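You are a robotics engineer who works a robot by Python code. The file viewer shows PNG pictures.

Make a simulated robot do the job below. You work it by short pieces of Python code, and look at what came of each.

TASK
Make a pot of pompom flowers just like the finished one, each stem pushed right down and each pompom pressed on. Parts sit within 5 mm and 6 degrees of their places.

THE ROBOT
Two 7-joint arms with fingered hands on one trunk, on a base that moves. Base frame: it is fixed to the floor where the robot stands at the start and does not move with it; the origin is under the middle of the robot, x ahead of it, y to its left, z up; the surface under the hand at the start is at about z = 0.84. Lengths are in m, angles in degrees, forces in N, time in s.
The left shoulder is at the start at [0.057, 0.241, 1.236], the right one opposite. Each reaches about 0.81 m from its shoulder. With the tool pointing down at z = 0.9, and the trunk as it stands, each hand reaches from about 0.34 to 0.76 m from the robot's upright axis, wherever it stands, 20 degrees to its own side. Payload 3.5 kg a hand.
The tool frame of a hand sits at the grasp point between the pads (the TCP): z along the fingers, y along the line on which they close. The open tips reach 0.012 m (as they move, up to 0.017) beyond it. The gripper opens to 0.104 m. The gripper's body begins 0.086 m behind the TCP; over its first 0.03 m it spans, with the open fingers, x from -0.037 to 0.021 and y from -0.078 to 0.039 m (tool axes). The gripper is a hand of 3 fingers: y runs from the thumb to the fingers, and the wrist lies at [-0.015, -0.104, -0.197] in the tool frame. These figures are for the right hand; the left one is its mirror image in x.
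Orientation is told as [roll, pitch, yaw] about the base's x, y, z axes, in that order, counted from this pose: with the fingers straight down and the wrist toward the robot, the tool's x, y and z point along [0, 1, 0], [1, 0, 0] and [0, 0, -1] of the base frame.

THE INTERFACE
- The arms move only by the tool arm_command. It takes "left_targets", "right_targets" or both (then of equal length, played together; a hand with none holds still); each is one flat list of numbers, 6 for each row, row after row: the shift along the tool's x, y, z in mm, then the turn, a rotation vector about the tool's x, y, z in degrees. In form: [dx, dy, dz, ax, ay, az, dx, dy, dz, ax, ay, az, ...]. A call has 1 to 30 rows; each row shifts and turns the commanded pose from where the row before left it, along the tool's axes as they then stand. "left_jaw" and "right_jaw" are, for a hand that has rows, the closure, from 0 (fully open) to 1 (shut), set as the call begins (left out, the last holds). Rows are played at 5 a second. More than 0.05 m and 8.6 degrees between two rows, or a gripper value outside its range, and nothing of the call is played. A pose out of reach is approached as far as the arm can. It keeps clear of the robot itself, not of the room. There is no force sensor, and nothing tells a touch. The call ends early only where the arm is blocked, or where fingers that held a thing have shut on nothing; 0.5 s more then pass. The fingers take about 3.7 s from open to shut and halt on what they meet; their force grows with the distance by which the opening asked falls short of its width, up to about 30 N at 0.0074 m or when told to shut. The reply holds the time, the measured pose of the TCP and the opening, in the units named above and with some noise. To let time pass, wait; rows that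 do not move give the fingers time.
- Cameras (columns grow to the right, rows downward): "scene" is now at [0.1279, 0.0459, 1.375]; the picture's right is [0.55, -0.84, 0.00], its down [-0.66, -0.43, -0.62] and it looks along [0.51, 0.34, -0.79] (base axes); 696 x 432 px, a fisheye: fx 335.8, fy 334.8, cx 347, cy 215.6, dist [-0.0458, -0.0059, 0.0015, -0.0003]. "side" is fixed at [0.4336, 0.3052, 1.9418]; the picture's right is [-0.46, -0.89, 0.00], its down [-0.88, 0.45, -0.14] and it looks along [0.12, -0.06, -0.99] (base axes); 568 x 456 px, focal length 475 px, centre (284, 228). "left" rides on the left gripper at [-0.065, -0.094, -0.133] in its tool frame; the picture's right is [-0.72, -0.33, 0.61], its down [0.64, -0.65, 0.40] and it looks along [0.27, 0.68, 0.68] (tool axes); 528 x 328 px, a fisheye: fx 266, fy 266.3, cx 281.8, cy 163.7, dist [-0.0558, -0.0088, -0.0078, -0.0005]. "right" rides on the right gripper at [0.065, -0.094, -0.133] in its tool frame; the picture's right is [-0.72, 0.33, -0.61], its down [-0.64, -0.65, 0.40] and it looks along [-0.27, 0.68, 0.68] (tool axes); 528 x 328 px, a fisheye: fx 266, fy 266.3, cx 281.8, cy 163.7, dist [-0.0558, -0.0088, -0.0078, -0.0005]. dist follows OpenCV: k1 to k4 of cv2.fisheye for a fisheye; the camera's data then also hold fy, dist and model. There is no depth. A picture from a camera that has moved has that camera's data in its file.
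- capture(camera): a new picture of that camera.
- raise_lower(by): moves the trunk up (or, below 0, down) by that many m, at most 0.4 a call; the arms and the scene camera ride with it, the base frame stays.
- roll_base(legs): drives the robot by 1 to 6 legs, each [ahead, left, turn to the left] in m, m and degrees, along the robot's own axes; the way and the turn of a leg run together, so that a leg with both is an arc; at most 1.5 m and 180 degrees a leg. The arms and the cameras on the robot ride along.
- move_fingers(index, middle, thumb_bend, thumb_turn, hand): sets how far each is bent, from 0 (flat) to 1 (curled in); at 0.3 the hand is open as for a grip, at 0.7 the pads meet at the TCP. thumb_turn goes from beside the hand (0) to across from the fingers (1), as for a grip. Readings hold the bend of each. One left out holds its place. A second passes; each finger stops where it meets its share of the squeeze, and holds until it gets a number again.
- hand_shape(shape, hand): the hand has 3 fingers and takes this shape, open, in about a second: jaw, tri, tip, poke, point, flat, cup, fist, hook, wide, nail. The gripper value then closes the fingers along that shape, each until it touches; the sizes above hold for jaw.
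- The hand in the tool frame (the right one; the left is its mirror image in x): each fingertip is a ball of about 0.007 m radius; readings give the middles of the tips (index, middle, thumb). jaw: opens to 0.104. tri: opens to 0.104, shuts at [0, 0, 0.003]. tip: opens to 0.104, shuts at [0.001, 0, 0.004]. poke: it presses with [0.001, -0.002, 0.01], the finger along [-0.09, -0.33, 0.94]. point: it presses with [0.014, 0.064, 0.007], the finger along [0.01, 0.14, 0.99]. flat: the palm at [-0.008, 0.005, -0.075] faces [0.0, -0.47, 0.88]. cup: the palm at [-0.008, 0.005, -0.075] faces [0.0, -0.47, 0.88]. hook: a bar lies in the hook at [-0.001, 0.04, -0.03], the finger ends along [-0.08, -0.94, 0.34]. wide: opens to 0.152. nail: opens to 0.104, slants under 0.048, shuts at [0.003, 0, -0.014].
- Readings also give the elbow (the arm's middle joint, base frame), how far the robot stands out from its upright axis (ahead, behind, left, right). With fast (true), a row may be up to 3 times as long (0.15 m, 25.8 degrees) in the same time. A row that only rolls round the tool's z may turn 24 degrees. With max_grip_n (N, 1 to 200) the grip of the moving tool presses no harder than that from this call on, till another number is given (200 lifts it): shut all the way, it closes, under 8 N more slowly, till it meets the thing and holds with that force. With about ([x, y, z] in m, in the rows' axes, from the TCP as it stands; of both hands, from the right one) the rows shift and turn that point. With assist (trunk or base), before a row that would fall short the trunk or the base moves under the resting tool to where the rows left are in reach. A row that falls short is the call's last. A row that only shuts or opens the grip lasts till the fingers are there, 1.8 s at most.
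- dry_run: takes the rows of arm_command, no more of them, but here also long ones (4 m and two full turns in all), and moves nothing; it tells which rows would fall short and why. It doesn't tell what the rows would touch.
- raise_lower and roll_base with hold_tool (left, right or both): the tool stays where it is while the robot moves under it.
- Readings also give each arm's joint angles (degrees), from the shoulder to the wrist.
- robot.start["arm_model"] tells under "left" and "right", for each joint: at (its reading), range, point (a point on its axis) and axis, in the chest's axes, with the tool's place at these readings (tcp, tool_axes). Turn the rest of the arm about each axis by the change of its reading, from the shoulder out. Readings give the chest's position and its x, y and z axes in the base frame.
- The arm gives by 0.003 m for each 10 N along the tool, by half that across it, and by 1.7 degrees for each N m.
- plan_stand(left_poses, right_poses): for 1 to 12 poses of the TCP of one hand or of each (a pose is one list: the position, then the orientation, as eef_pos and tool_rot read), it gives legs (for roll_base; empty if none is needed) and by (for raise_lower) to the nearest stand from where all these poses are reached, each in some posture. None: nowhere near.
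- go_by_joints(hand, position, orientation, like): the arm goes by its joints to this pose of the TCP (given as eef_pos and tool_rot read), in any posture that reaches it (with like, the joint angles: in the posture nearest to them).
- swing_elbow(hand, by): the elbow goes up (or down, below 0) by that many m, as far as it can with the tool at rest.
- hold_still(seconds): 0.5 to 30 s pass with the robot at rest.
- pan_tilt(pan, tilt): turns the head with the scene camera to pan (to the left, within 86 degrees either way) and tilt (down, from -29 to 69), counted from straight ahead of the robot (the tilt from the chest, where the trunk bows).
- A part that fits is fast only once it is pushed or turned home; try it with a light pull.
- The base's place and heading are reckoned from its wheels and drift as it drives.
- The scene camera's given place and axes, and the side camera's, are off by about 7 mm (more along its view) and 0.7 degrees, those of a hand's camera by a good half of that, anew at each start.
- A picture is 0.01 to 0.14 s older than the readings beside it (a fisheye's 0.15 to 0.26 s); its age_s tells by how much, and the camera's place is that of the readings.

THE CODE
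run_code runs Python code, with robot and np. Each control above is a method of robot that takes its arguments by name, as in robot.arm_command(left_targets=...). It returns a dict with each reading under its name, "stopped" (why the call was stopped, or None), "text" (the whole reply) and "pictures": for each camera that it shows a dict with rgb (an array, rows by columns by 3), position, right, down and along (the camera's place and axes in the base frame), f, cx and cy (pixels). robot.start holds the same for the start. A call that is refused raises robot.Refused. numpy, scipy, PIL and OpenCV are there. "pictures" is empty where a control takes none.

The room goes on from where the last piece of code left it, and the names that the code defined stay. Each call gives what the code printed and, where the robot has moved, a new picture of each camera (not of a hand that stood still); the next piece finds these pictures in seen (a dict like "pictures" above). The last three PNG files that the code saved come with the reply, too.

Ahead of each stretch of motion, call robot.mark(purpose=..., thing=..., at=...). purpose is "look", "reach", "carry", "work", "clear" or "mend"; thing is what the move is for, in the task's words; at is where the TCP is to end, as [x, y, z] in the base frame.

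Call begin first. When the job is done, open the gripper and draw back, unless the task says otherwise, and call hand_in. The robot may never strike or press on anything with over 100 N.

Request:
begin()

```text
The code runs in /workdir/runs/start0.
clock: 0.0
left_eef_pos: [0.3018, 0.4353, 1.101]
left_tool_rot: [0.0, 0.0, 0.0]
left_opening: 0.1035
left_shape: jaw
left_bend: [0.3, 0.3, 0.3, 0.97]
left_fingertips: [[-0.0064, 0.0586, 0.0034], [0.0112, 0.059, 0.0041], [0.0001, -0.0598, 0.0025]]
left_joint angles: [-17.7, 56.2, 64.1, 138.2, 78.7, -101.2, 16.9]
left_elbow: [0.0128, 0.5062, 1.0952]
right_eef_pos: [0.341, 0.0665, 1.2766]
right_tool_rot: [0.1, 0.0, 0.0]
right_opening: 0.1036
right_shape: jaw
right_bend: [0.3, 0.3, 0.3, 0.97]
right_fingertips: [[0.0059, 0.0572, 0.004], [-0.0112, 0.0591, 0.0045], [0.0003, -0.0591, 0.0021]]
right_joint angles: [129.5, -0.2, -71.3, 100.0, -90.1, 109.0, -80.3]
right_elbow: [0.3033, -0.2101, 1.4102]
trunk travel left (down, up): [-0.332, 0.422]
robot x, y, heading: [-0.0007, 0.0023, -0.1]
stands out: [0.416, 0.24, 0.572, 0.3]
chest position: [0.0372, -0.0002, 1.238]
chest axes: [[0.9947, 0.0, -0.1029], [0.0, 1.0, 0.0], [0.1029, 0.0, 0.9947]]
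head pan, tilt: [33.3, 52.0]
at 0 s; pictures: scene, right, left, side
```

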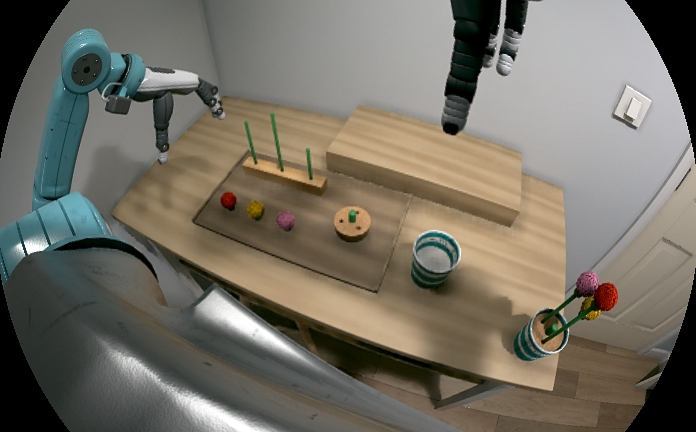

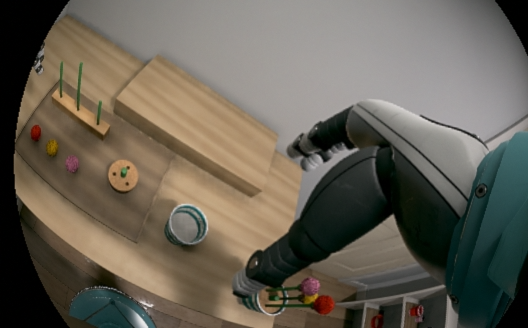

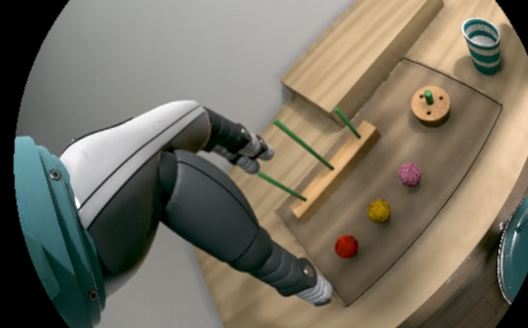

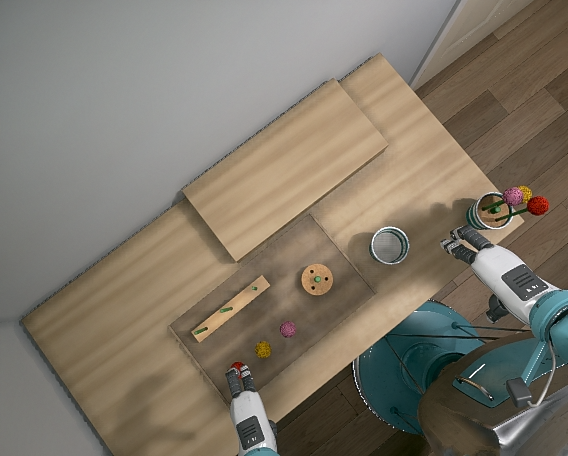

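```python
import cv2, json
from PIL import Image
print(robot.start.keys())
for k,v in robot.start.items():
    if k not in('pictures','text'): print(k, v)
P0=robot.start['pictures']
for c,p in P0.items():
    print(c,{k:v for k,v in p.items() if k!='rgb'})
def crop(p,box,s,name):
    im=p['rgb'] if isinstance(p,dict) else p
    x0,y0,x1,y1=box
    c=cv2.resize(im[y0:y1,x0:x1],None,fx=s,fy=s,interpolation=cv2.INTER_CUBIC)
    Image.fromarray(c).save(name)
crop(P0['scene'],(490,250,640,380),7,'a.png')
crop(P0['side'],(455,170,565,245),9,'b.png')
crop(P0['scene'],(200,100,480,300),4,'c.png')
print([m for m in dir(robot) if not m.startswith('_')])
```

```text
dict_keys(['stopped', 'text', 'clock', 'left_eef_pos', 'left_tool_rot', 'left_opening', 'left_shape', 'left_bend', 'left_fingertips', 'left_joint angles', 'left_elbow', 'right_eef_pos', 'right_tool_rot', 'right_opening', 'right_shape', 'right_bend', 'right_fingertips', 'right_joint angles', 'right_elbow', 'trunk travel left (down, up)', 'robot x, y, heading', 'stands out', 'chest position', 'chest axes', 'head pan, tilt', 'pictures', 'arm_model'])
stopped None
clock 0.0
left_eef_pos [0.3018, 0.4353, 1.101]
left_tool_rot [0.0, 0.0, 0.0]
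left_opening 0.1035
left_shape jaw
left_bend [0.3, 0.3, 0.3, 0.97]
left_fingertips [[-0.0064, 0.0586, 0.0034], [0.0112, 0.059, 0.0041], [0.0001, -0.0598, 0.0025]]
left_joint angles [-17.7, 56.2, 64.1, 138.2, 78.7, -101.2, 16.9]
left_elbow [0.0128, 0.5062, 1.0952]
right_eef_pos [0.341, 0.0665, 1.2766]
right_tool_rot [0.1, 0.0, 0.0]
right_opening 0.1036
right_shape jaw
right_bend [0.3, 0.3, 0.3, 0.97]
right_fingertips [[0.0059, 0.0572, 0.004], [-0.0112, 0.0591, 0.0045], [0.0003, -0.0591, 0.0021]]
right_joint angles [129.5, -0.2, -71.3, 100.0, -90.1, 109.0, -80.3]
right_elbow [0.3033, -0.2101, 1.4102]
trunk travel left (down, up) [-0.332, 0.422]
robot x, y, heading [-0.0007, 0.0023, -0.1]
stands out [0.416, 0.24, 0.572, 0.3]
chest position [0.0372, -0.0002, 1.238]
chest axes [[0.9947, 0.0, -0.1029], [0.0, 1.0, 0.0], [0.1029, 0.0, 0.9947]]
head pan, tilt [33.3, 52.0]
arm_model {'left': {'at': [-17.71, 56.16, 64.14, 138.21, 78.73, -101.23, 16.91], 'range': [[-66.0, 170.0], [-23.0, 147.0], [-147.0, 147.0], [2.0, 144.0], [-164.0, 164.0], [-115.0, 115.0], [-172.0, 172.0]], 'point': [[0.02, 0.1735, 0.0], [0.02, 0.2405, 0.0], [0.0047, 0.3157, -0.048], [-0.0126, 0.5054, -0.1434], [0.0473, 0.5066, -0.0715], [0.1523, 0.4526, 0.0765], [0.1898, 0.4526, 0.0362]], 'axis': [[0.0, -1.0, 0.0], [0.9526, 0.0, -0.3042], [0.1694, -0.8306, 0.5305], [0.747, -0.2429, -0.6188], [-0.5547, 0.2854, -0.7816], [-0.2135, -0.9567, -0.1978], [-0.6808, 0.0004, 0.7325]], 'slides': [False, False, False, False, False, False, False], 'tcp': [0.2765, 0.4374, -0.109], 'tool_axes': [[0.0004, 1.0, -0.0002], [0.9947, -0.0004, 0.1029], [0.1029, -0.0002, -0.9947]]}, 'right': {'at': [129.53, -0.25, -71.34, 99.99, -90.11, 108.97, -80.3], 'range': [[-66.0, 170.0], [-23.0, 147.0], [-147.0, 147.0], [2.0, 144.0], [-164.0, 164.0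], [-115.0, 115.0], [-172.0, 172.0]], 'point': [[0.02, -0.1735, 0.0], [0.02, -0.2405, 0.0], [0.0898, -0.2401, 0.0576], [0.2467, -0.212, 0.199], [0.2374, -0.1241, 0.2298], [0.1735, 0.0524, 0.2544], [0.2109, 0.0524, 0.2141]], 'axis': [[0.0, -1.0, 0.0], [0.6365, 0.0, -0.7712], [0.7712, 0.0043, 0.6365], [-0.602, -0.3199, 0.7316], [-0.3374, 0.9323, 0.13], [-0.7225, -0.168, -0.6707], [0.6803, -0.0002, -0.7329]], 'slides': [False, False, False, False, False, False, False], 'tcp': [0.2976, 0.0675, 0.0689], 'tool_axes': [[0.0005, 1.0, 0.0002], [0.9948, -0.0005, 0.1023], [0.1023, 0.0001, -0.9948]]}}
scene {'position': array([0.1279, 0.0459, 1.375 ]), 'right': array([ 0.5486, -0.8361,  0.    ]), 'down': array([-0.6591, -0.4325, -0.6152]), 'along': array([ 0.5144,  0.3375, -0.7883]), 'f': 335.8, 'cx': 347.0, 'cy': 215.6, 'fy': 334.8, 'dist': array([-0.0458, -0.0059,  0.0015, -0.0003]), 'model': 'fisheye', 'age_s': 0.186}
right {'position': array([0.2465, 0.1321, 1.4093]), 'right': array([ 0.3276, -0.7194,  0.6125]), 'down': array([-0.6528, -0.641 , -0.4037]), 'along': array([ 0.683 , -0.2676, -0.6796]), 'f': 266.0, 'cx': 281.8, 'cy': 163.7, 'fy': 266.3, 'dist': array([-0.0558, -0.0088, -0.0078, -0.0005]), 'model': 'fisheye', 'age_s': 0.183}
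left {'position': array([0.2056, 0.3727, 1.2335]), 'right': array([-0.3266, -0.7201, -0.6121]), 'down': array([-0.6527,  0.6403, -0.405 ]), 'along': array([ 0.6837,  0.2672, -0.6792]), 'f': 266.0, 'cx': 281.8, 'cy': 163.7, 'fy': 266.3, 'dist': array([-0.0558, -0.0088, -0.0078, -0.0005]), 'model': 'fisheye', 'age_s': 0.175}
side {'position': array([0.4336, 0.3052, 1.9418]), 'right': array([-0.4588, -0.8885,  0.    ]), 'down': array([-0.8797,  0.4543, -0.1404]), 'along': array([ 0.1248, -0.0644, -0.9901]), 'f': 474.6, 'cx': 284.0, 'cy': 228.0, 'age_s': 0.088}
['Refused', 'start']
at 0 s; pictures: a.png, b.png, c.png
```

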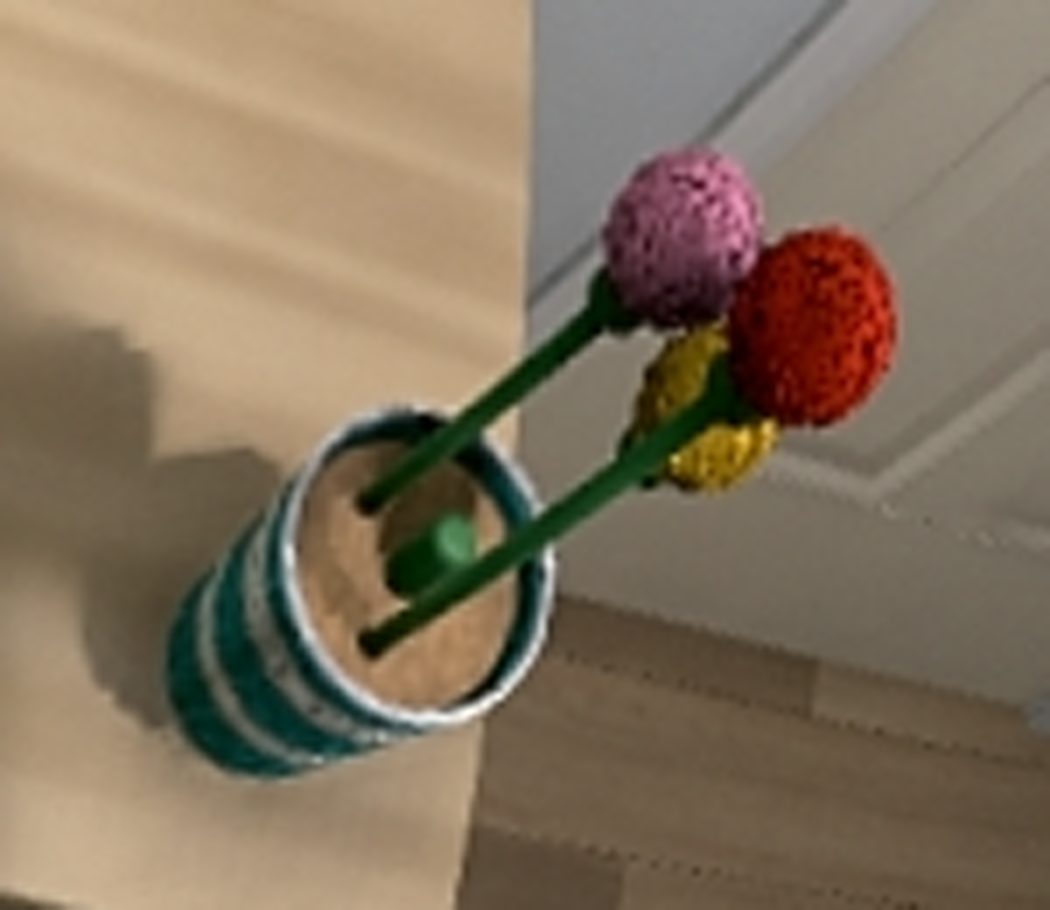

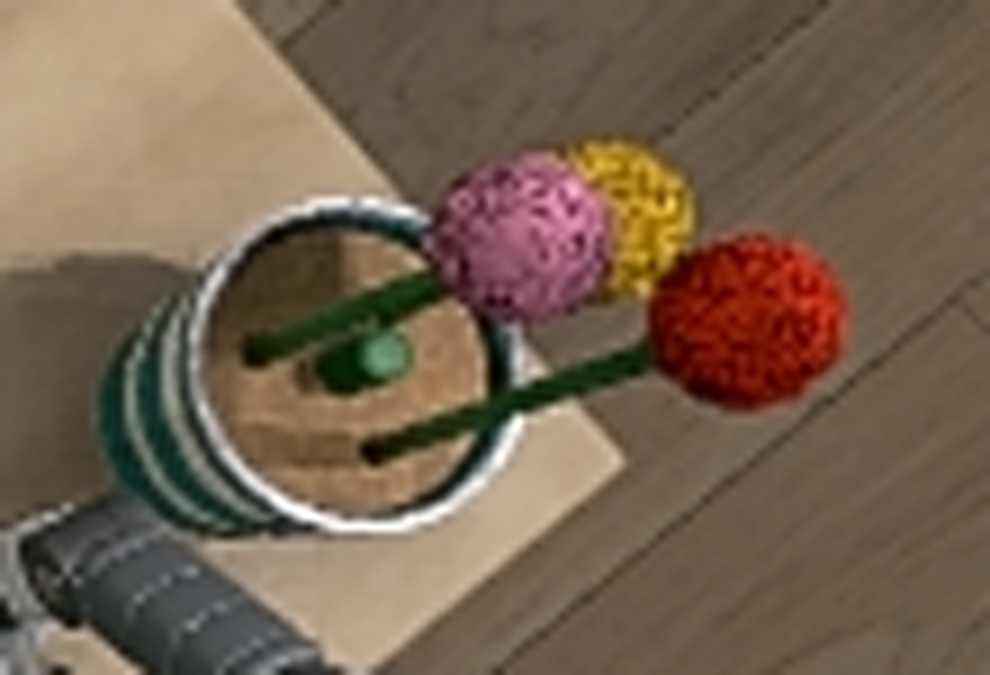

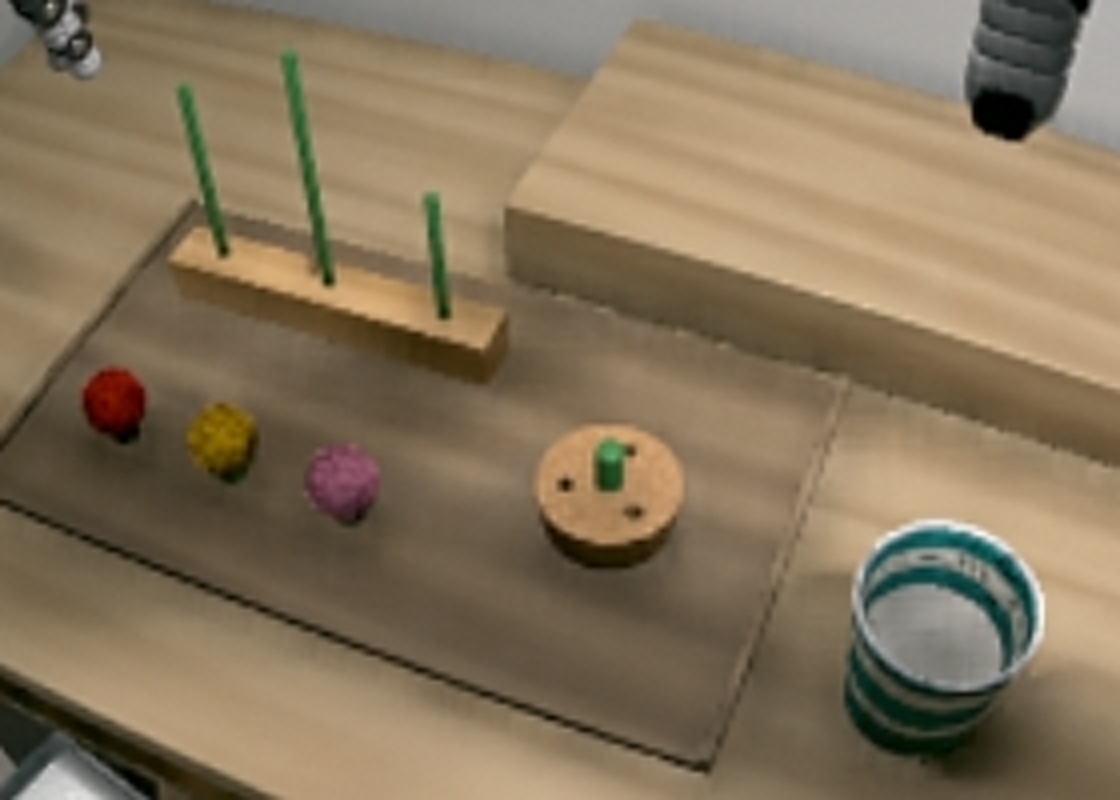

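```python
crop(P0['side'],(180,215,420,385),5,'a.png')
crop(P0['left'],(240,0,528,290),4,'b.png')
crop(P0['right'],(10,40,350,328),4,'c.png')
```

```text
at 0 s; pictures: a.png, b.png, c.png
```

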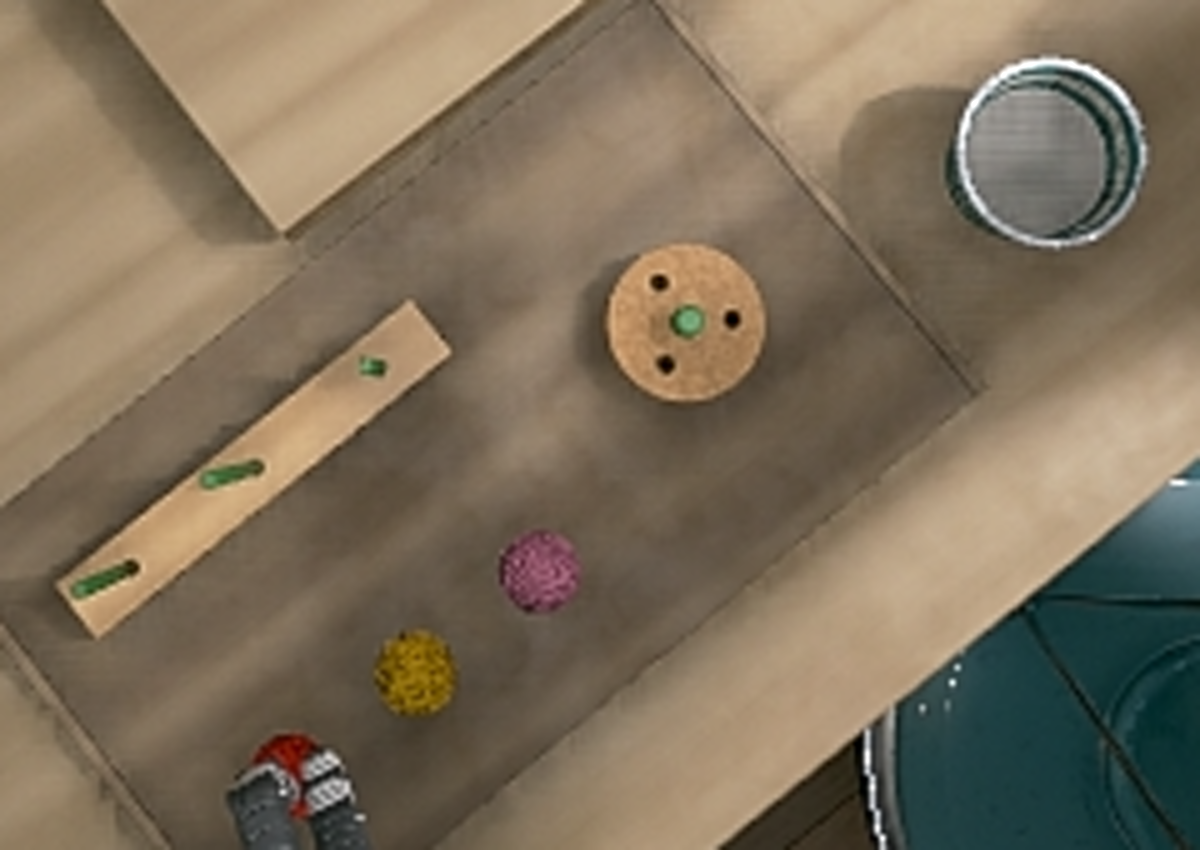

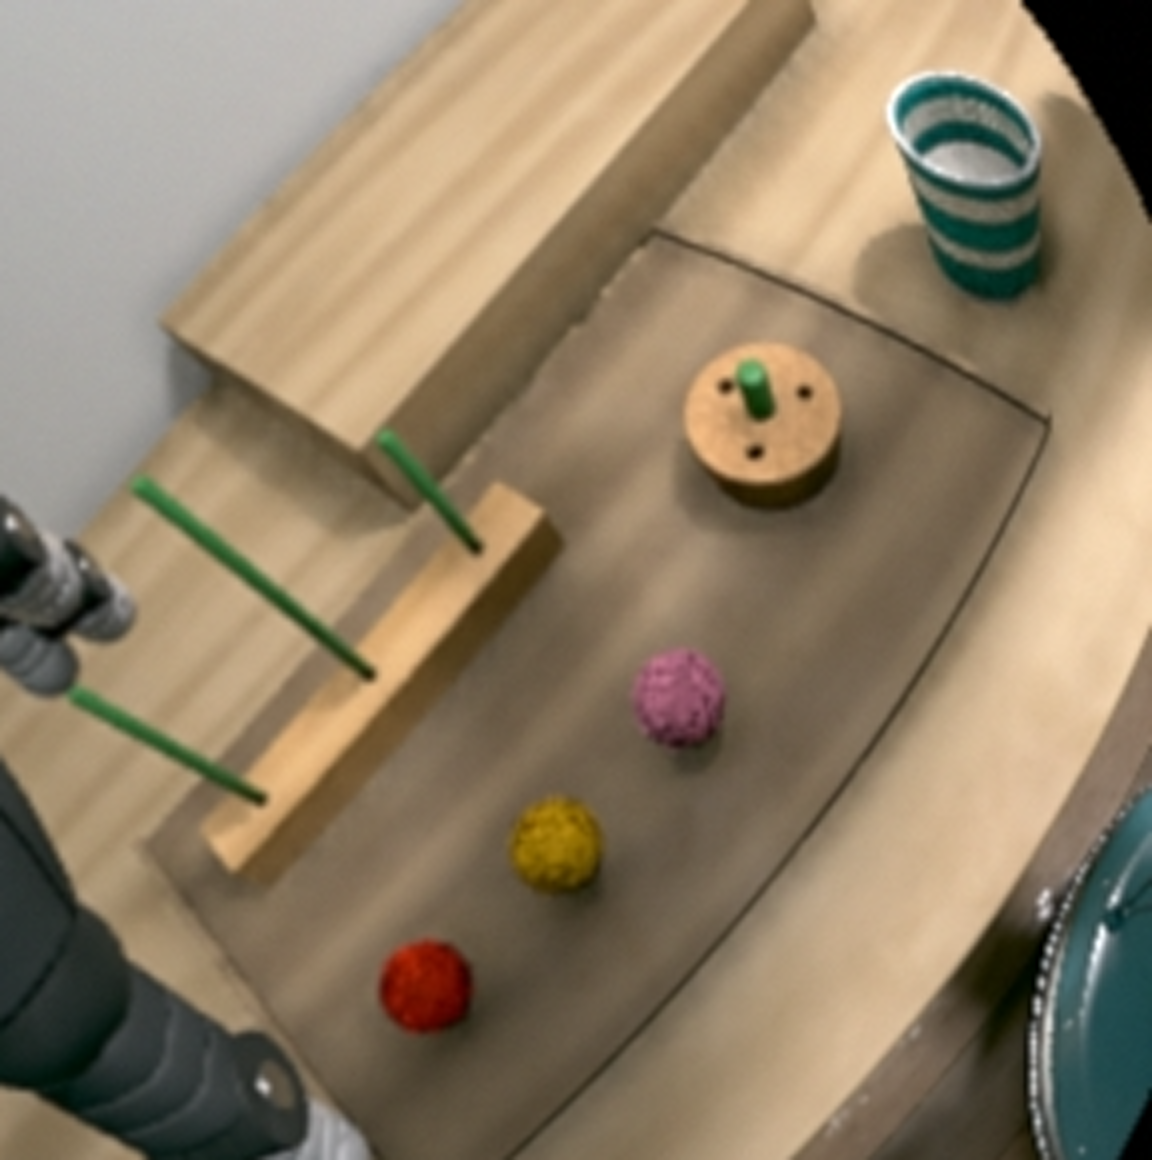

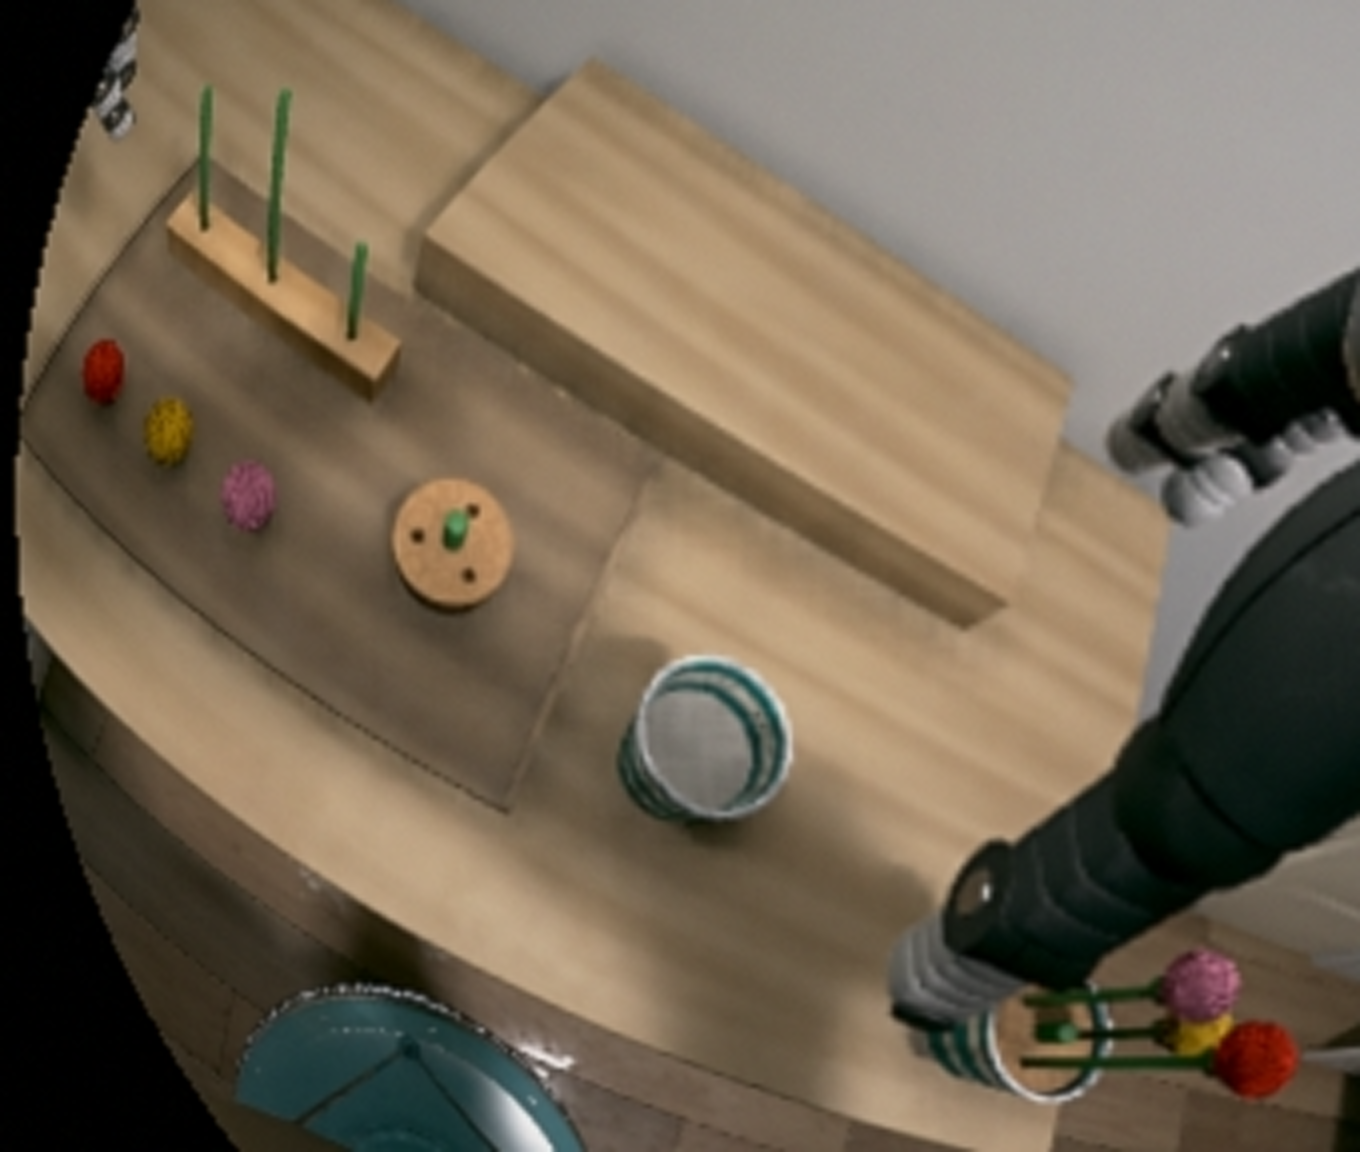

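```python
import time
from scipy.spatial.transform import Rotation as Rot
from scipy.optimize import least_squares
np.set_printoptions(precision=4,suppress=True,linewidth=160)
def cap(cam,n=6):
    ims=[];poss=[];Rs=[];tcp=[]
    for i in range(n):
        r=robot.capture(camera=cam); p=r['pictures'][cam]
        ims.append(p['rgb'].astype(np.float32)); poss.append(p['position']); Rs.append(np.c_[p['right'],p['down'],p['along']])
    q=dict(p); q['img']=np.mean(ims,0); q['rgb']=np.clip(q['img']+.5,0,255).astype(np.uint8)
    q['position']=np.mean(poss,0); R=Rot.from_matrix(np.mean(Rs,0)).as_matrix()
    q['right'],q['down'],q['along']=R.T; q['cam']=cam; q['std']=np.std(poss,0); q['r']={k:v for k,v in r.items() if k!='pictures'}
    return q
t=time.time()
A={c:cap(c,8) for c in ['scene','side','left','right']}
print(time.time()-t)
for c in A: print(c,A[c]['position'],A[c]['std'],A[c]['along'])
print(A['left']['r'])
crop(A['scene'],(205,180,315,245),10,'a.png')
crop(A['scene'],(320,190,480,300),7,'b.png')
crop(A['right'],(220,260,345,328),9,'c.png')
```

```text
22.912212133407593
scene [0.1279 0.0459 1.375 ] [0. 0. 0.] [ 0.5144  0.3375 -0.7883]
side [0.4336 0.3052 1.9418] [0. 0. 0.] [ 0.1248 -0.0644 -0.9901]
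left [0.2056 0.3727 1.2335] [0. 0. 0.] [ 0.6836  0.2672 -0.6792]
right [0.2465 0.1321 1.4093] [0. 0. 0.] [ 0.683  -0.2676 -0.6796]
{'stopped': None, 'text': 'taken', 'taken': ''}
at 0 s; pictures: a.png, b.png, c.png
```

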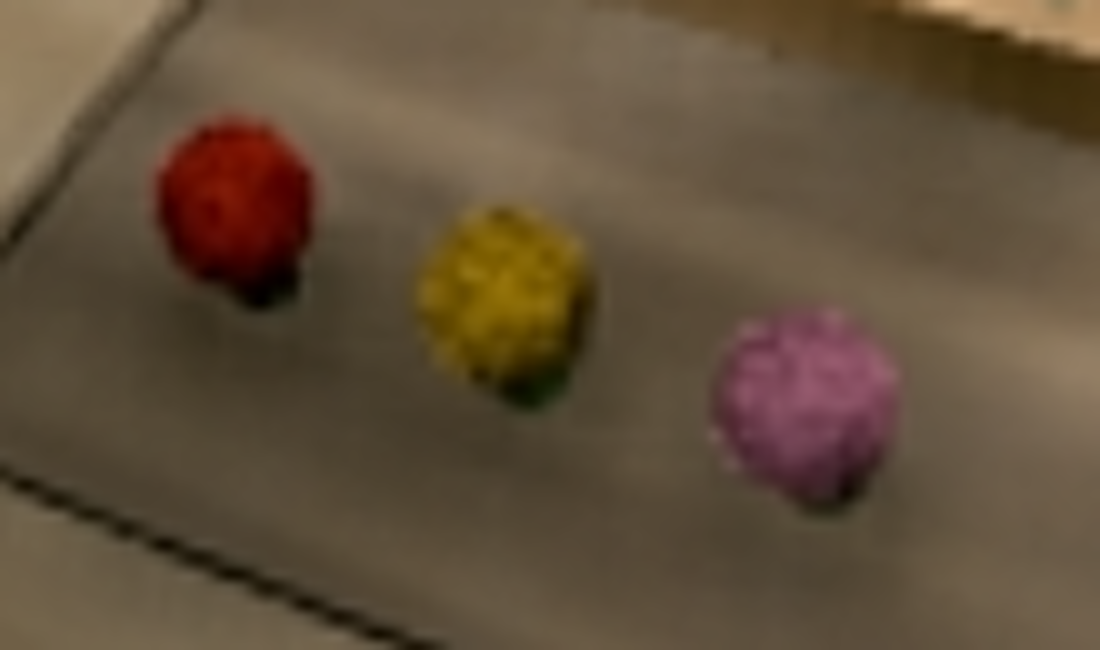

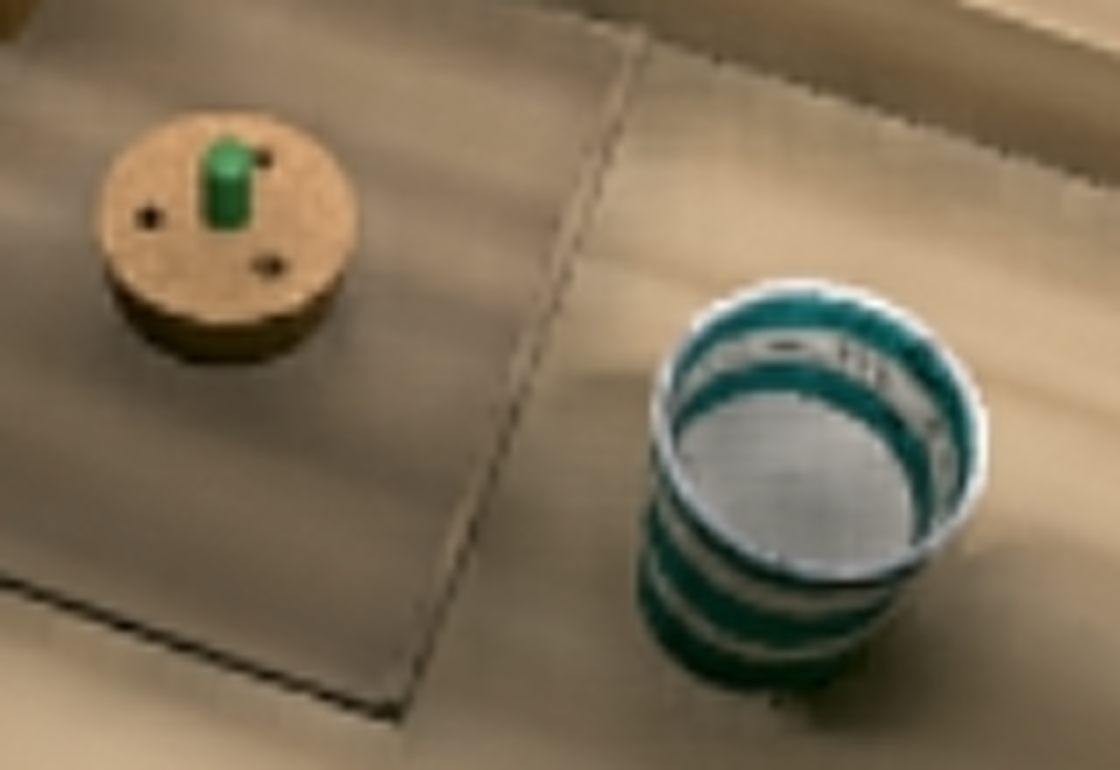

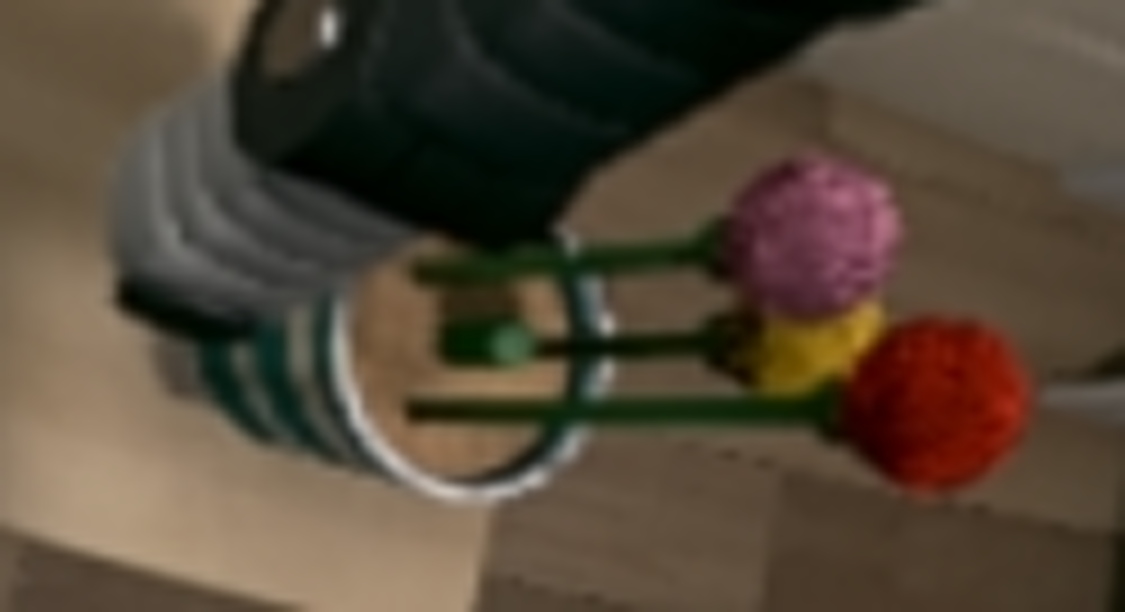

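```python
CORR={c:np.zeros(6) for c in ['scene','side','left','right']}
def campose(p,corr=None):
    c=(corr or CORR)[p['cam']]
    R=np.c_[p['right'],p['down'],p['along']]
    return p['position']+R@c[:3], R@Rot.from_rotvec(c[3:]).as_matrix()
def proj_c(p,Xc):
    Xc=np.atleast_2d(Xc)
    if p.get('model')=='fisheye':
        r=np.hypot(Xc[:,0],Xc[:,1])+1e-12; th=np.arctan2(r,Xc[:,2]); k=p['dist']
        td=th*(1+k[0]*th**2+k[1]*th**4+k[2]*th**6+k[3]*th**8)
        return np.c_[p['cx']+p['f']*td*Xc[:,0]/r, p['cy']+p['fy']*td*Xc[:,1]/r]
    return np.c_[p['cx']+p['f']*Xc[:,0]/Xc[:,2], p['cy']+p['f']*Xc[:,1]/Xc[:,2]]
def proj(p,X,corr=None):
    X=np.asarray(X,float); o,R=campose(p,corr); u=proj_c(p,(np.atleast_2d(X)-o)@R)
    return u[0] if X.ndim==1 else u
def ray_c(p,uv):
    uv=np.atleast_2d(np.asarray(uv,float))
    if p.get('model')=='fisheye':
        a=(uv[:,0]-p['cx'])/p['f']; b=(uv[:,1]-p['cy'])/p['fy']; td=np.hypot(a,b)+1e-12; th=td.copy(); k=p['dist']
        for i in range(30):
            th=th-(th*(1+k[0]*th**2+k[1]*th**4+k[2]*th**6+k[3]*th**8)-td)/(1+3*k[0]*th**2+5*k[1]*th**4+7*k[2]*th**6+9*k[3]*th**8)
        return np.c_[np.sin(th)*a/td,np.sin(th)*b/td,np.cos(th)]
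    d=np.c_[(uv[:,0]-p['cx'])/p['f'],(uv[:,1]-p['cy'])/p['f'],np.ones(len(uv))]
    return d/np.linalg.norm(d,axis=1)[:,None]
def ray(p,uv,corr=None):
    o,R=campose(p,corr); d=ray_c(p,uv)@R.T
    return o,(d[0] if np.ndim(uv)==1 else d)
def onz(p,uv,z):
    o,d=ray(p,uv)
    if d.ndim==1: return o+d*(z-o[2])/d[2]
    return o+d*((z-o[2])/d[:,2])[:,None]
def tri(obs):
    M=np.zeros((3,3));b=np.zeros(3)
    for p,uv in obs:
        o,d=ray(p,uv); Q=np.eye(3)-np.outer(d,d); M+=Q; b+=Q@o
    return np.linalg.solve(M,b)
def uc(box,s,pts): return {k:np.array([v[0]/s+box[0]-.5,v[1]/s+box[1]-.5]) for k,v in pts.items()}
O={}
O['scene']=uc((200,100),4,dict(Mt=(184,89),Mb=(223,251),Lt=(290,55),Lb=(329,282),St=(432,197),Sb=(444,317),red=(114,401),yel=(222,438),pink=(342,481),h1=(566,485),h2=(633,512),h3=(629,451),knob=(610,449),mat1=(709,769),r1=(168,259),r2=(197,226),r3=(508,310),r4=(487,349),b1=(505,207),b2=(638,18)))
O['scene'].update(uc((490,250),7,dict(Fpink=(683,238),Fred=(812,326),Fknob=(455,540),Fhp=(368,503),Fhr=(371,645))))
O['side']=uc((180,215),5,dict(Mt=(80,589),Mb=(132,568),Lt=(209,480),Lb=(256,467),St=(368,366),yel=(416,673),pink=(540,571),h1=(666,364),h2=(732,319),h3=(659,283),knob=(689,320),r2=(56,586),r1=(97,638),r4=(452,351),r3=(411,300),b1=(284,232),mat1=(982,392)))
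O['side'].update(uc((455,170),9,dict(Fpink=(522,236),Fred=(748,321),Fknob=(386,355),Fhp=(256,351),Fhr=(374,451),Fyel=(606,220))))
O['left']=uc((240,0),4,dict(Mb=(263,799),Lt=(143,486),Lb=(371,676),St=(386,439),Sb=(478,549),red=(426,986),yel=(556,844),pink=(679,697),h1=(755,452),h2=(805,392),h3=(726,386),knob=(752,373),r2=(201,832),r1=(236,873),r4=(546,513),r3=(499,482),b1=(358,450),b2=(163,322),mat1=(1049,423)))
O['right']=uc((10,40),4,dict(Mt=(207,90),Mb=(204,228),Lt=(285,93),Lb=(273,279),St=(362,246),Sb=(352,336),red=(103,371),yel=(169,430),pink=(248,495),h1=(417,536),h2=(469,576),h3=(473,511),knob=(457,521),r1=(167,221),r2=(191,195),r3=(401,345),r4=(374,379),b1=(426,235),b2=(590,59),mat1=(510,810)))
O['right'].update(uc((220,260),9,dict(Fpink=(812,238),Fred=(936,403),Fknob=(511,344),Fhp=(422,271),Fhr=(416,409))))
OBS=[(A[c],k,uv,0.5) for c in O for k,uv in O[c].items()]
SIG={'scene':[.006,.006,.009]+[np.radians(.6)]*3,'side':[.006,.006,.009]+[np.radians(.6)]*3,'left':[.003,.003,.005]+[np.radians(.35)]*3,'right':[.003,.003,.005]+[np.radians(.35)]*3}
def BA(OBS,known={},verbose=True):
    global CORR
    from collections import Counter
    cnt=Counter(o[1] for o in OBS); names=[k for k in cnt if cnt[k]>=2 and k not in known]
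    X0=[tri([(o[0],o[2]) for o in OBS if o[1]==k]) for k in names]
    cams=list(CORR); use=[o for o in OBS if o[1] in names or o[1] in known]
    def un(x):
        pts=dict(zip(names,x[24:].reshape(-1,3))); pts.update(known)
        return {c:x[6*i:6*i+6] for i,c in enumerate(cams)},pts
    def f(x):
        co,pts=un(x)
        return np.concatenate([(proj(p,pts[k],co)-uv)/s for p,k,uv,s in use]+[co[c]/SIG[c] for c in cams])
    s=least_squares(f,np.concatenate([CORR[c] for c in cams]+X0),loss='soft_l1',f_scale=2,x_scale=1e-3)
    CORR,pts=un(s.x)
    if verbose:
        for c in cams: print(c,CORR[c][:3]*1000,np.degrees(CORR[c][3:]))
        for k in pts: print(k,pts[k],[ (p['cam'],round(float(np.linalg.norm(proj(p,pts[k])-uv)),2)) for p,kk,uv,s_ in use if kk==k])
    return pts
PT=BA(OBS)
```

```text
scene [  2.6255   1.9902 -14.3246] [-0.3745  0.2452 -0.0594]
side [-4.9363 -2.4872  3.0199] [ 0.0274 -0.4652 -0.2081]
left [ 1.0144 -1.6181  0.9318] [-0.0328 -0.0589 -0.2049]
right [-2.2449 -0.3228 -4.091 ] [ 0.0139 -0.0814  0.4186]
Mt [0.4569 0.4995 1.0008] [('scene', 0.14), ('side', 0.06), ('right', 0.16)]
Mb [0.4564 0.4989 0.8861] [('scene', 0.36), ('side', 0.23), ('left', 0.07), ('right', 0.36)]
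Lt [0.4709 0.4317 1.0354] [('scene', 0.3), ('side', 0.35), ('left', 0.18), ('right', 0.43)]
Lb [0.4713 0.4321 0.8843] [('scene', 0.16), ('side', 0.17), ('left', 0.15), ('right', 0.22)]
St [0.4849 0.364  0.9669] [('scene', 0.18), ('side', 0.31), ('left', 0.2), ('right', 0.32)]
Sb [0.4853 0.3642 0.8836] [('scene', 0.34), ('left', 0.23), ('right', 0.11)]
red [0.3466 0.4774 0.8805] [('scene', 0.11), ('left', 0.18), ('right', 0.17)]
yel [0.3605 0.4091 0.8818] [('scene', 0.23), ('side', 0.07), ('left', 0.14), ('right', 0.12)]
pink [0.3742 0.3414 0.8812] [('scene', 0.39), ('side', 0.23), ('left', 0.19), ('right', 0.15)]
h1 [0.4293 0.2508 0.8828] [('scene', 0.12), ('side', 0.04), ('left', 0.15), ('right', 0.14)]
h2 [0.4329 0.2153 0.8837] [('scene', 0.35), ('side', 0.34), ('left', 0.19), ('right', 0.3)]
h3 [0.4622 0.2366 0.8835] [('scene', 0.11), ('side', 0.22), ('left', 0.14), ('right', 0.1)]
knob [0.4413 0.2344 0.9079] [('scene', 0.18), ('side', 0.21), ('left', 0.52), ('right', 0.21)]
mat1 [0.354  0.1263 0.8505] [('scene', 0.2), ('side', 0.67), ('left', 0.22), ('right', 0.73)]
r1 [0.437  0.5256 0.8841] [('scene', 0.18), ('side', 0.04), ('left', 0.33), ('right', 0.55)]
r2 [0.4651 0.5321 0.8829] [('scene', 0.53), ('side', 0.13), ('left', 0.23), ('right', 0.81)]
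r3 [0.5053 0.338  0.8841] [('scene', 0.38), ('side', 0.21), ('left', 0.04), ('right', 0.6)]
r4 [0.4774 0.3325 0.8831] [('scene', 0.58), ('side', 0.06), ('left', 0.33), ('right', 0.5)]
b1 [0.5562 0.3747 0.9036] [('scene', 0.65), ('side', 0.33), ('left', 0.74), ('right', 0.21)]
b2 [0.7479 0.41   0.9077] [('scene', 0.42), ('left', 0.27), ('right', 0.44)]
Fpink [ 0.4115 -0.1539  1.0586] [('scene', 0.3), ('side', 0.17), ('right', 0.18)]
Fred [ 0.3771 -0.1667  1.0941] [('scene', 0.12), ('side', 0.07), ('right', 0.07)]
Fknob [ 0.3981 -0.1699  0.947 ] [('scene', 0.19), ('side', 0.04), ('right', 0.21)]
Fhp [ 0.4121 -0.1546  0.9218] [('scene', 0.12), ('side', 0.04), ('right', 0.2)]
Fhr [ 0.3783 -0.1674  0.9224] [('scene', 0.12), ('side', 0.08), ('right', 0.05)]
at 0 s; pictures: none, as the robot has not moved
```

```python
from scipy.ndimage import map_coordinates, gaussian_filter
def samp(p,uv):
    im=p['img'] if 'img' in p else p['rgb'].astype(np.float32)
    uv=np.asarray(uv); return np.stack([map_coordinates(im[...,k],[uv[...,1],uv[...,0]],order=3,mode='nearest') for k in range(3)],-1)
def circ(c,r,n=72,a0=0,a1=360):
    a=np.radians(np.linspace(a0,a1,n,endpoint=False)); return np.asarray(c)+r*np.c_[np.cos(a),np.sin(a),0*a]
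def view(p,X,half,s,curves=(),pts=(),gain=1.0,gamma=1.0,uv=None):
    u=proj(p,X) if uv is None else uv
    hx,hy=(half,half) if np.isscalar(half) else half
    x0,y0=int(round(u[0]-hx)),int(round(u[1]-hy))
    im=p['img'] if 'img' in p else p['rgb'].astype(np.float32)
    pad=400; im=cv2.copyMakeBorder(im,pad,pad,pad,pad,cv2.BORDER_CONSTANT)
    c=cv2.resize(im[y0+pad:y0+2*hy+pad,x0+pad:x0+2*hx+pad],None,fx=s,fy=s,interpolation=cv2.INTER_CUBIC)
    c=(255*np.clip(c*gain/255,0,1)**gamma).astype(np.uint8).copy()
    T=lambda q:((np.atleast_2d(q)-[x0,y0]+.5)*s-.5)
    cols=[(255,0,255),(0,255,255),(255,255,0),(255,60,60),(60,60,255),(255,255,255)]
    for i,cu in enumerate(curves):
        cu=np.atleast_2d(cu); q=T(proj(p,cu) if cu.shape[1]==3 else cu)
        for a in q: cv2.circle(c,(int(a[0]*16),int(a[1]*16)),14,cols[i%6],-1,cv2.LINE_AA,4)
    for i,a in enumerate(pts):
        a=np.asarray(a,float); a=T(proj(p,a) if len(a)==3 else a)[0]; cv2.drawMarker(c,(int(round(a[0])),int(round(a[1]))),cols[i%6],cv2.MARKER_CROSS,9,1)
    cv2.putText(c,f"{p['cam']} {x0},{y0} x{s}",(3,12),cv2.FONT_HERSHEY_SIMPLEX,.42,(255,255,0),1)
    return c
def save(name,ims,cols=None):
    cols=cols or len(ims); h=max(i.shape[0] for i in ims); w=max(i.shape[1] for i in ims)
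    rows=(len(ims)+cols-1)//cols; M=np.zeros((rows*h,cols*w,3),np.uint8)
    for k,i in enumerate(ims): M[k//cols*h:k//cols*h+i.shape[0],k%cols*w:k%cols*w+i.shape[1]]=i
    Image.fromarray(M).save(name)
def U(box,s,*xy): return np.array(xy,float).reshape(-1,2)/s+np.array(box)-.5
def fitcircle(obs,x0,fix={}):
    idx=[i for i in range(4) if i not in fix]
    def full(x):
        y=np.array(x0,float); y[idx]=x
        for i,v in fix.items(): y[i]=v
        return y
    def f(x):
        y=full(x); return np.concatenate([np.linalg.norm(onz(p,uv,y[2])[:,:2]-y[:2],axis=1)-y[3] for p,uv in obs])*1000
    s=least_squares(f,np.array(x0)[idx],loss='soft_l1',f_scale=.4,x_scale=1e-3); return full(s.x),np.sqrt(np.mean(s.fun**2))
def edgefit(ps,x0,feat,mode='edge',w=2.5,it=3,fix={},arc=None):
    x=np.array(x0,float)
    for _ in range(it):
        obs=[]
        for p in ps:
            a0,a1=(0,360)
            if arc:
                o=campose(p)[0]; az=np.degrees(np.arctan2(o[1]-x[1],o[0]-x[0])); a0,a1=az+arc[0],az+arc[1]
            u=proj(p,circ(x[:3],x[3],48,a0,a1)); ut=proj(p,circ(x[:3],x[3],48,a0+.5,a1+.5))-u; uo=proj(p,circ(x[:3],x[3]*1.01,48,a0,a1))-u
            n=np.c_[ut[:,1],-ut[:,0]]; n/=np.linalg.norm(n,axis=1)[:,None]; n*=np.sign((n*uo).sum(1))[:,None]
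            t=np.linspace(-w,w,51); v=feat(samp(p,u[:,None]+t[None,:,None]*n[:,None]))
            g=-np.gradient(v,axis=1) if mode=='edge' else v
            g=gaussian_filter(g,(0,3)); k=g.argmax(1); ok=(k>1)&(k<49)
            obs.append((p,(u+t[k][:,None]*n)[ok]))
        x,e=fitcircle(obs,x,fix)
    return x,e
cams=[A[c] for c in ['scene','side','left','right']]
rim0=tri([(A['scene'],U((320,190),7,820,432)[0]),(A['side'],U((180,215),5,1052,152)[0]),(A['right'],U((10,40),4,715,738)[0])]); print(rim0)
rim,e=edgefit(cams,list(rim0)+[.04],lambda c:c[...,2]+c[...,1]*.3,'ridge'); print('rim',rim,e)
disc,e=edgefit(cams,[.4415,.2343,.8833,.035],lambda c:c[...,0]); print('disc',disc,e)
frim,e=edgefit([A['scene'],A['side']],[.398,-.17,rim[2],rim[3]],lambda c:c[...,2]+c[...,1]*.3,'ridge'); print('frim',frim,e)
flo,e=edgefit(cams,[rim[0],rim[1],.895,.036],lambda c:c[...,0],fix={0:rim[0],1:rim[1]},arc=(125,235),w=4); print('floor',flo,e)
save('a.png',[view(p,rim[:3]-[0,0,.04],38,7,[circ(rim[:3],rim[3]),circ(flo[:3],flo[3]),circ([rim[0],rim[1],.848],.033)]) for p in cams],2)
save('b.png',[view(p,disc[:3],28,10,[circ(disc[:3],disc[3]),circ(disc[:3]-[0,0,.03],disc[3]),circ(disc[:3]+[0,0,.025],.007,20)]+[circ(PT[h],.004,12) for h in('h1','h2','h3')]) for p in cams],2)
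save('c.png',[view(A['left'],0,(110,110),3,uv=(250,205),gamma=.7),view(A['right'],0,(110,110),3,uv=(310,205),gamma=.7),view(A['scene'],0,(55,55),6,uv=(185,115),gamma=.7),view(A['scene'],0,(80,80),4,uv=(485,70),gamma=.7)],2)
```

```text
[0.4342 0.0653 0.9296]
rim [0.4341 0.0658 0.9339 0.0387] 0.6471743851645911
disc [0.4415 0.2342 0.8831 0.0348] 0.4551920563742405
frim [ 0.3988 -0.1699  0.9333  0.0393] 0.8694921653935271
floor [0.4341 0.0658 0.8954 0.0328] 0.3889619906122187
at 0 s; pictures: a.png, b.png, c.png
```

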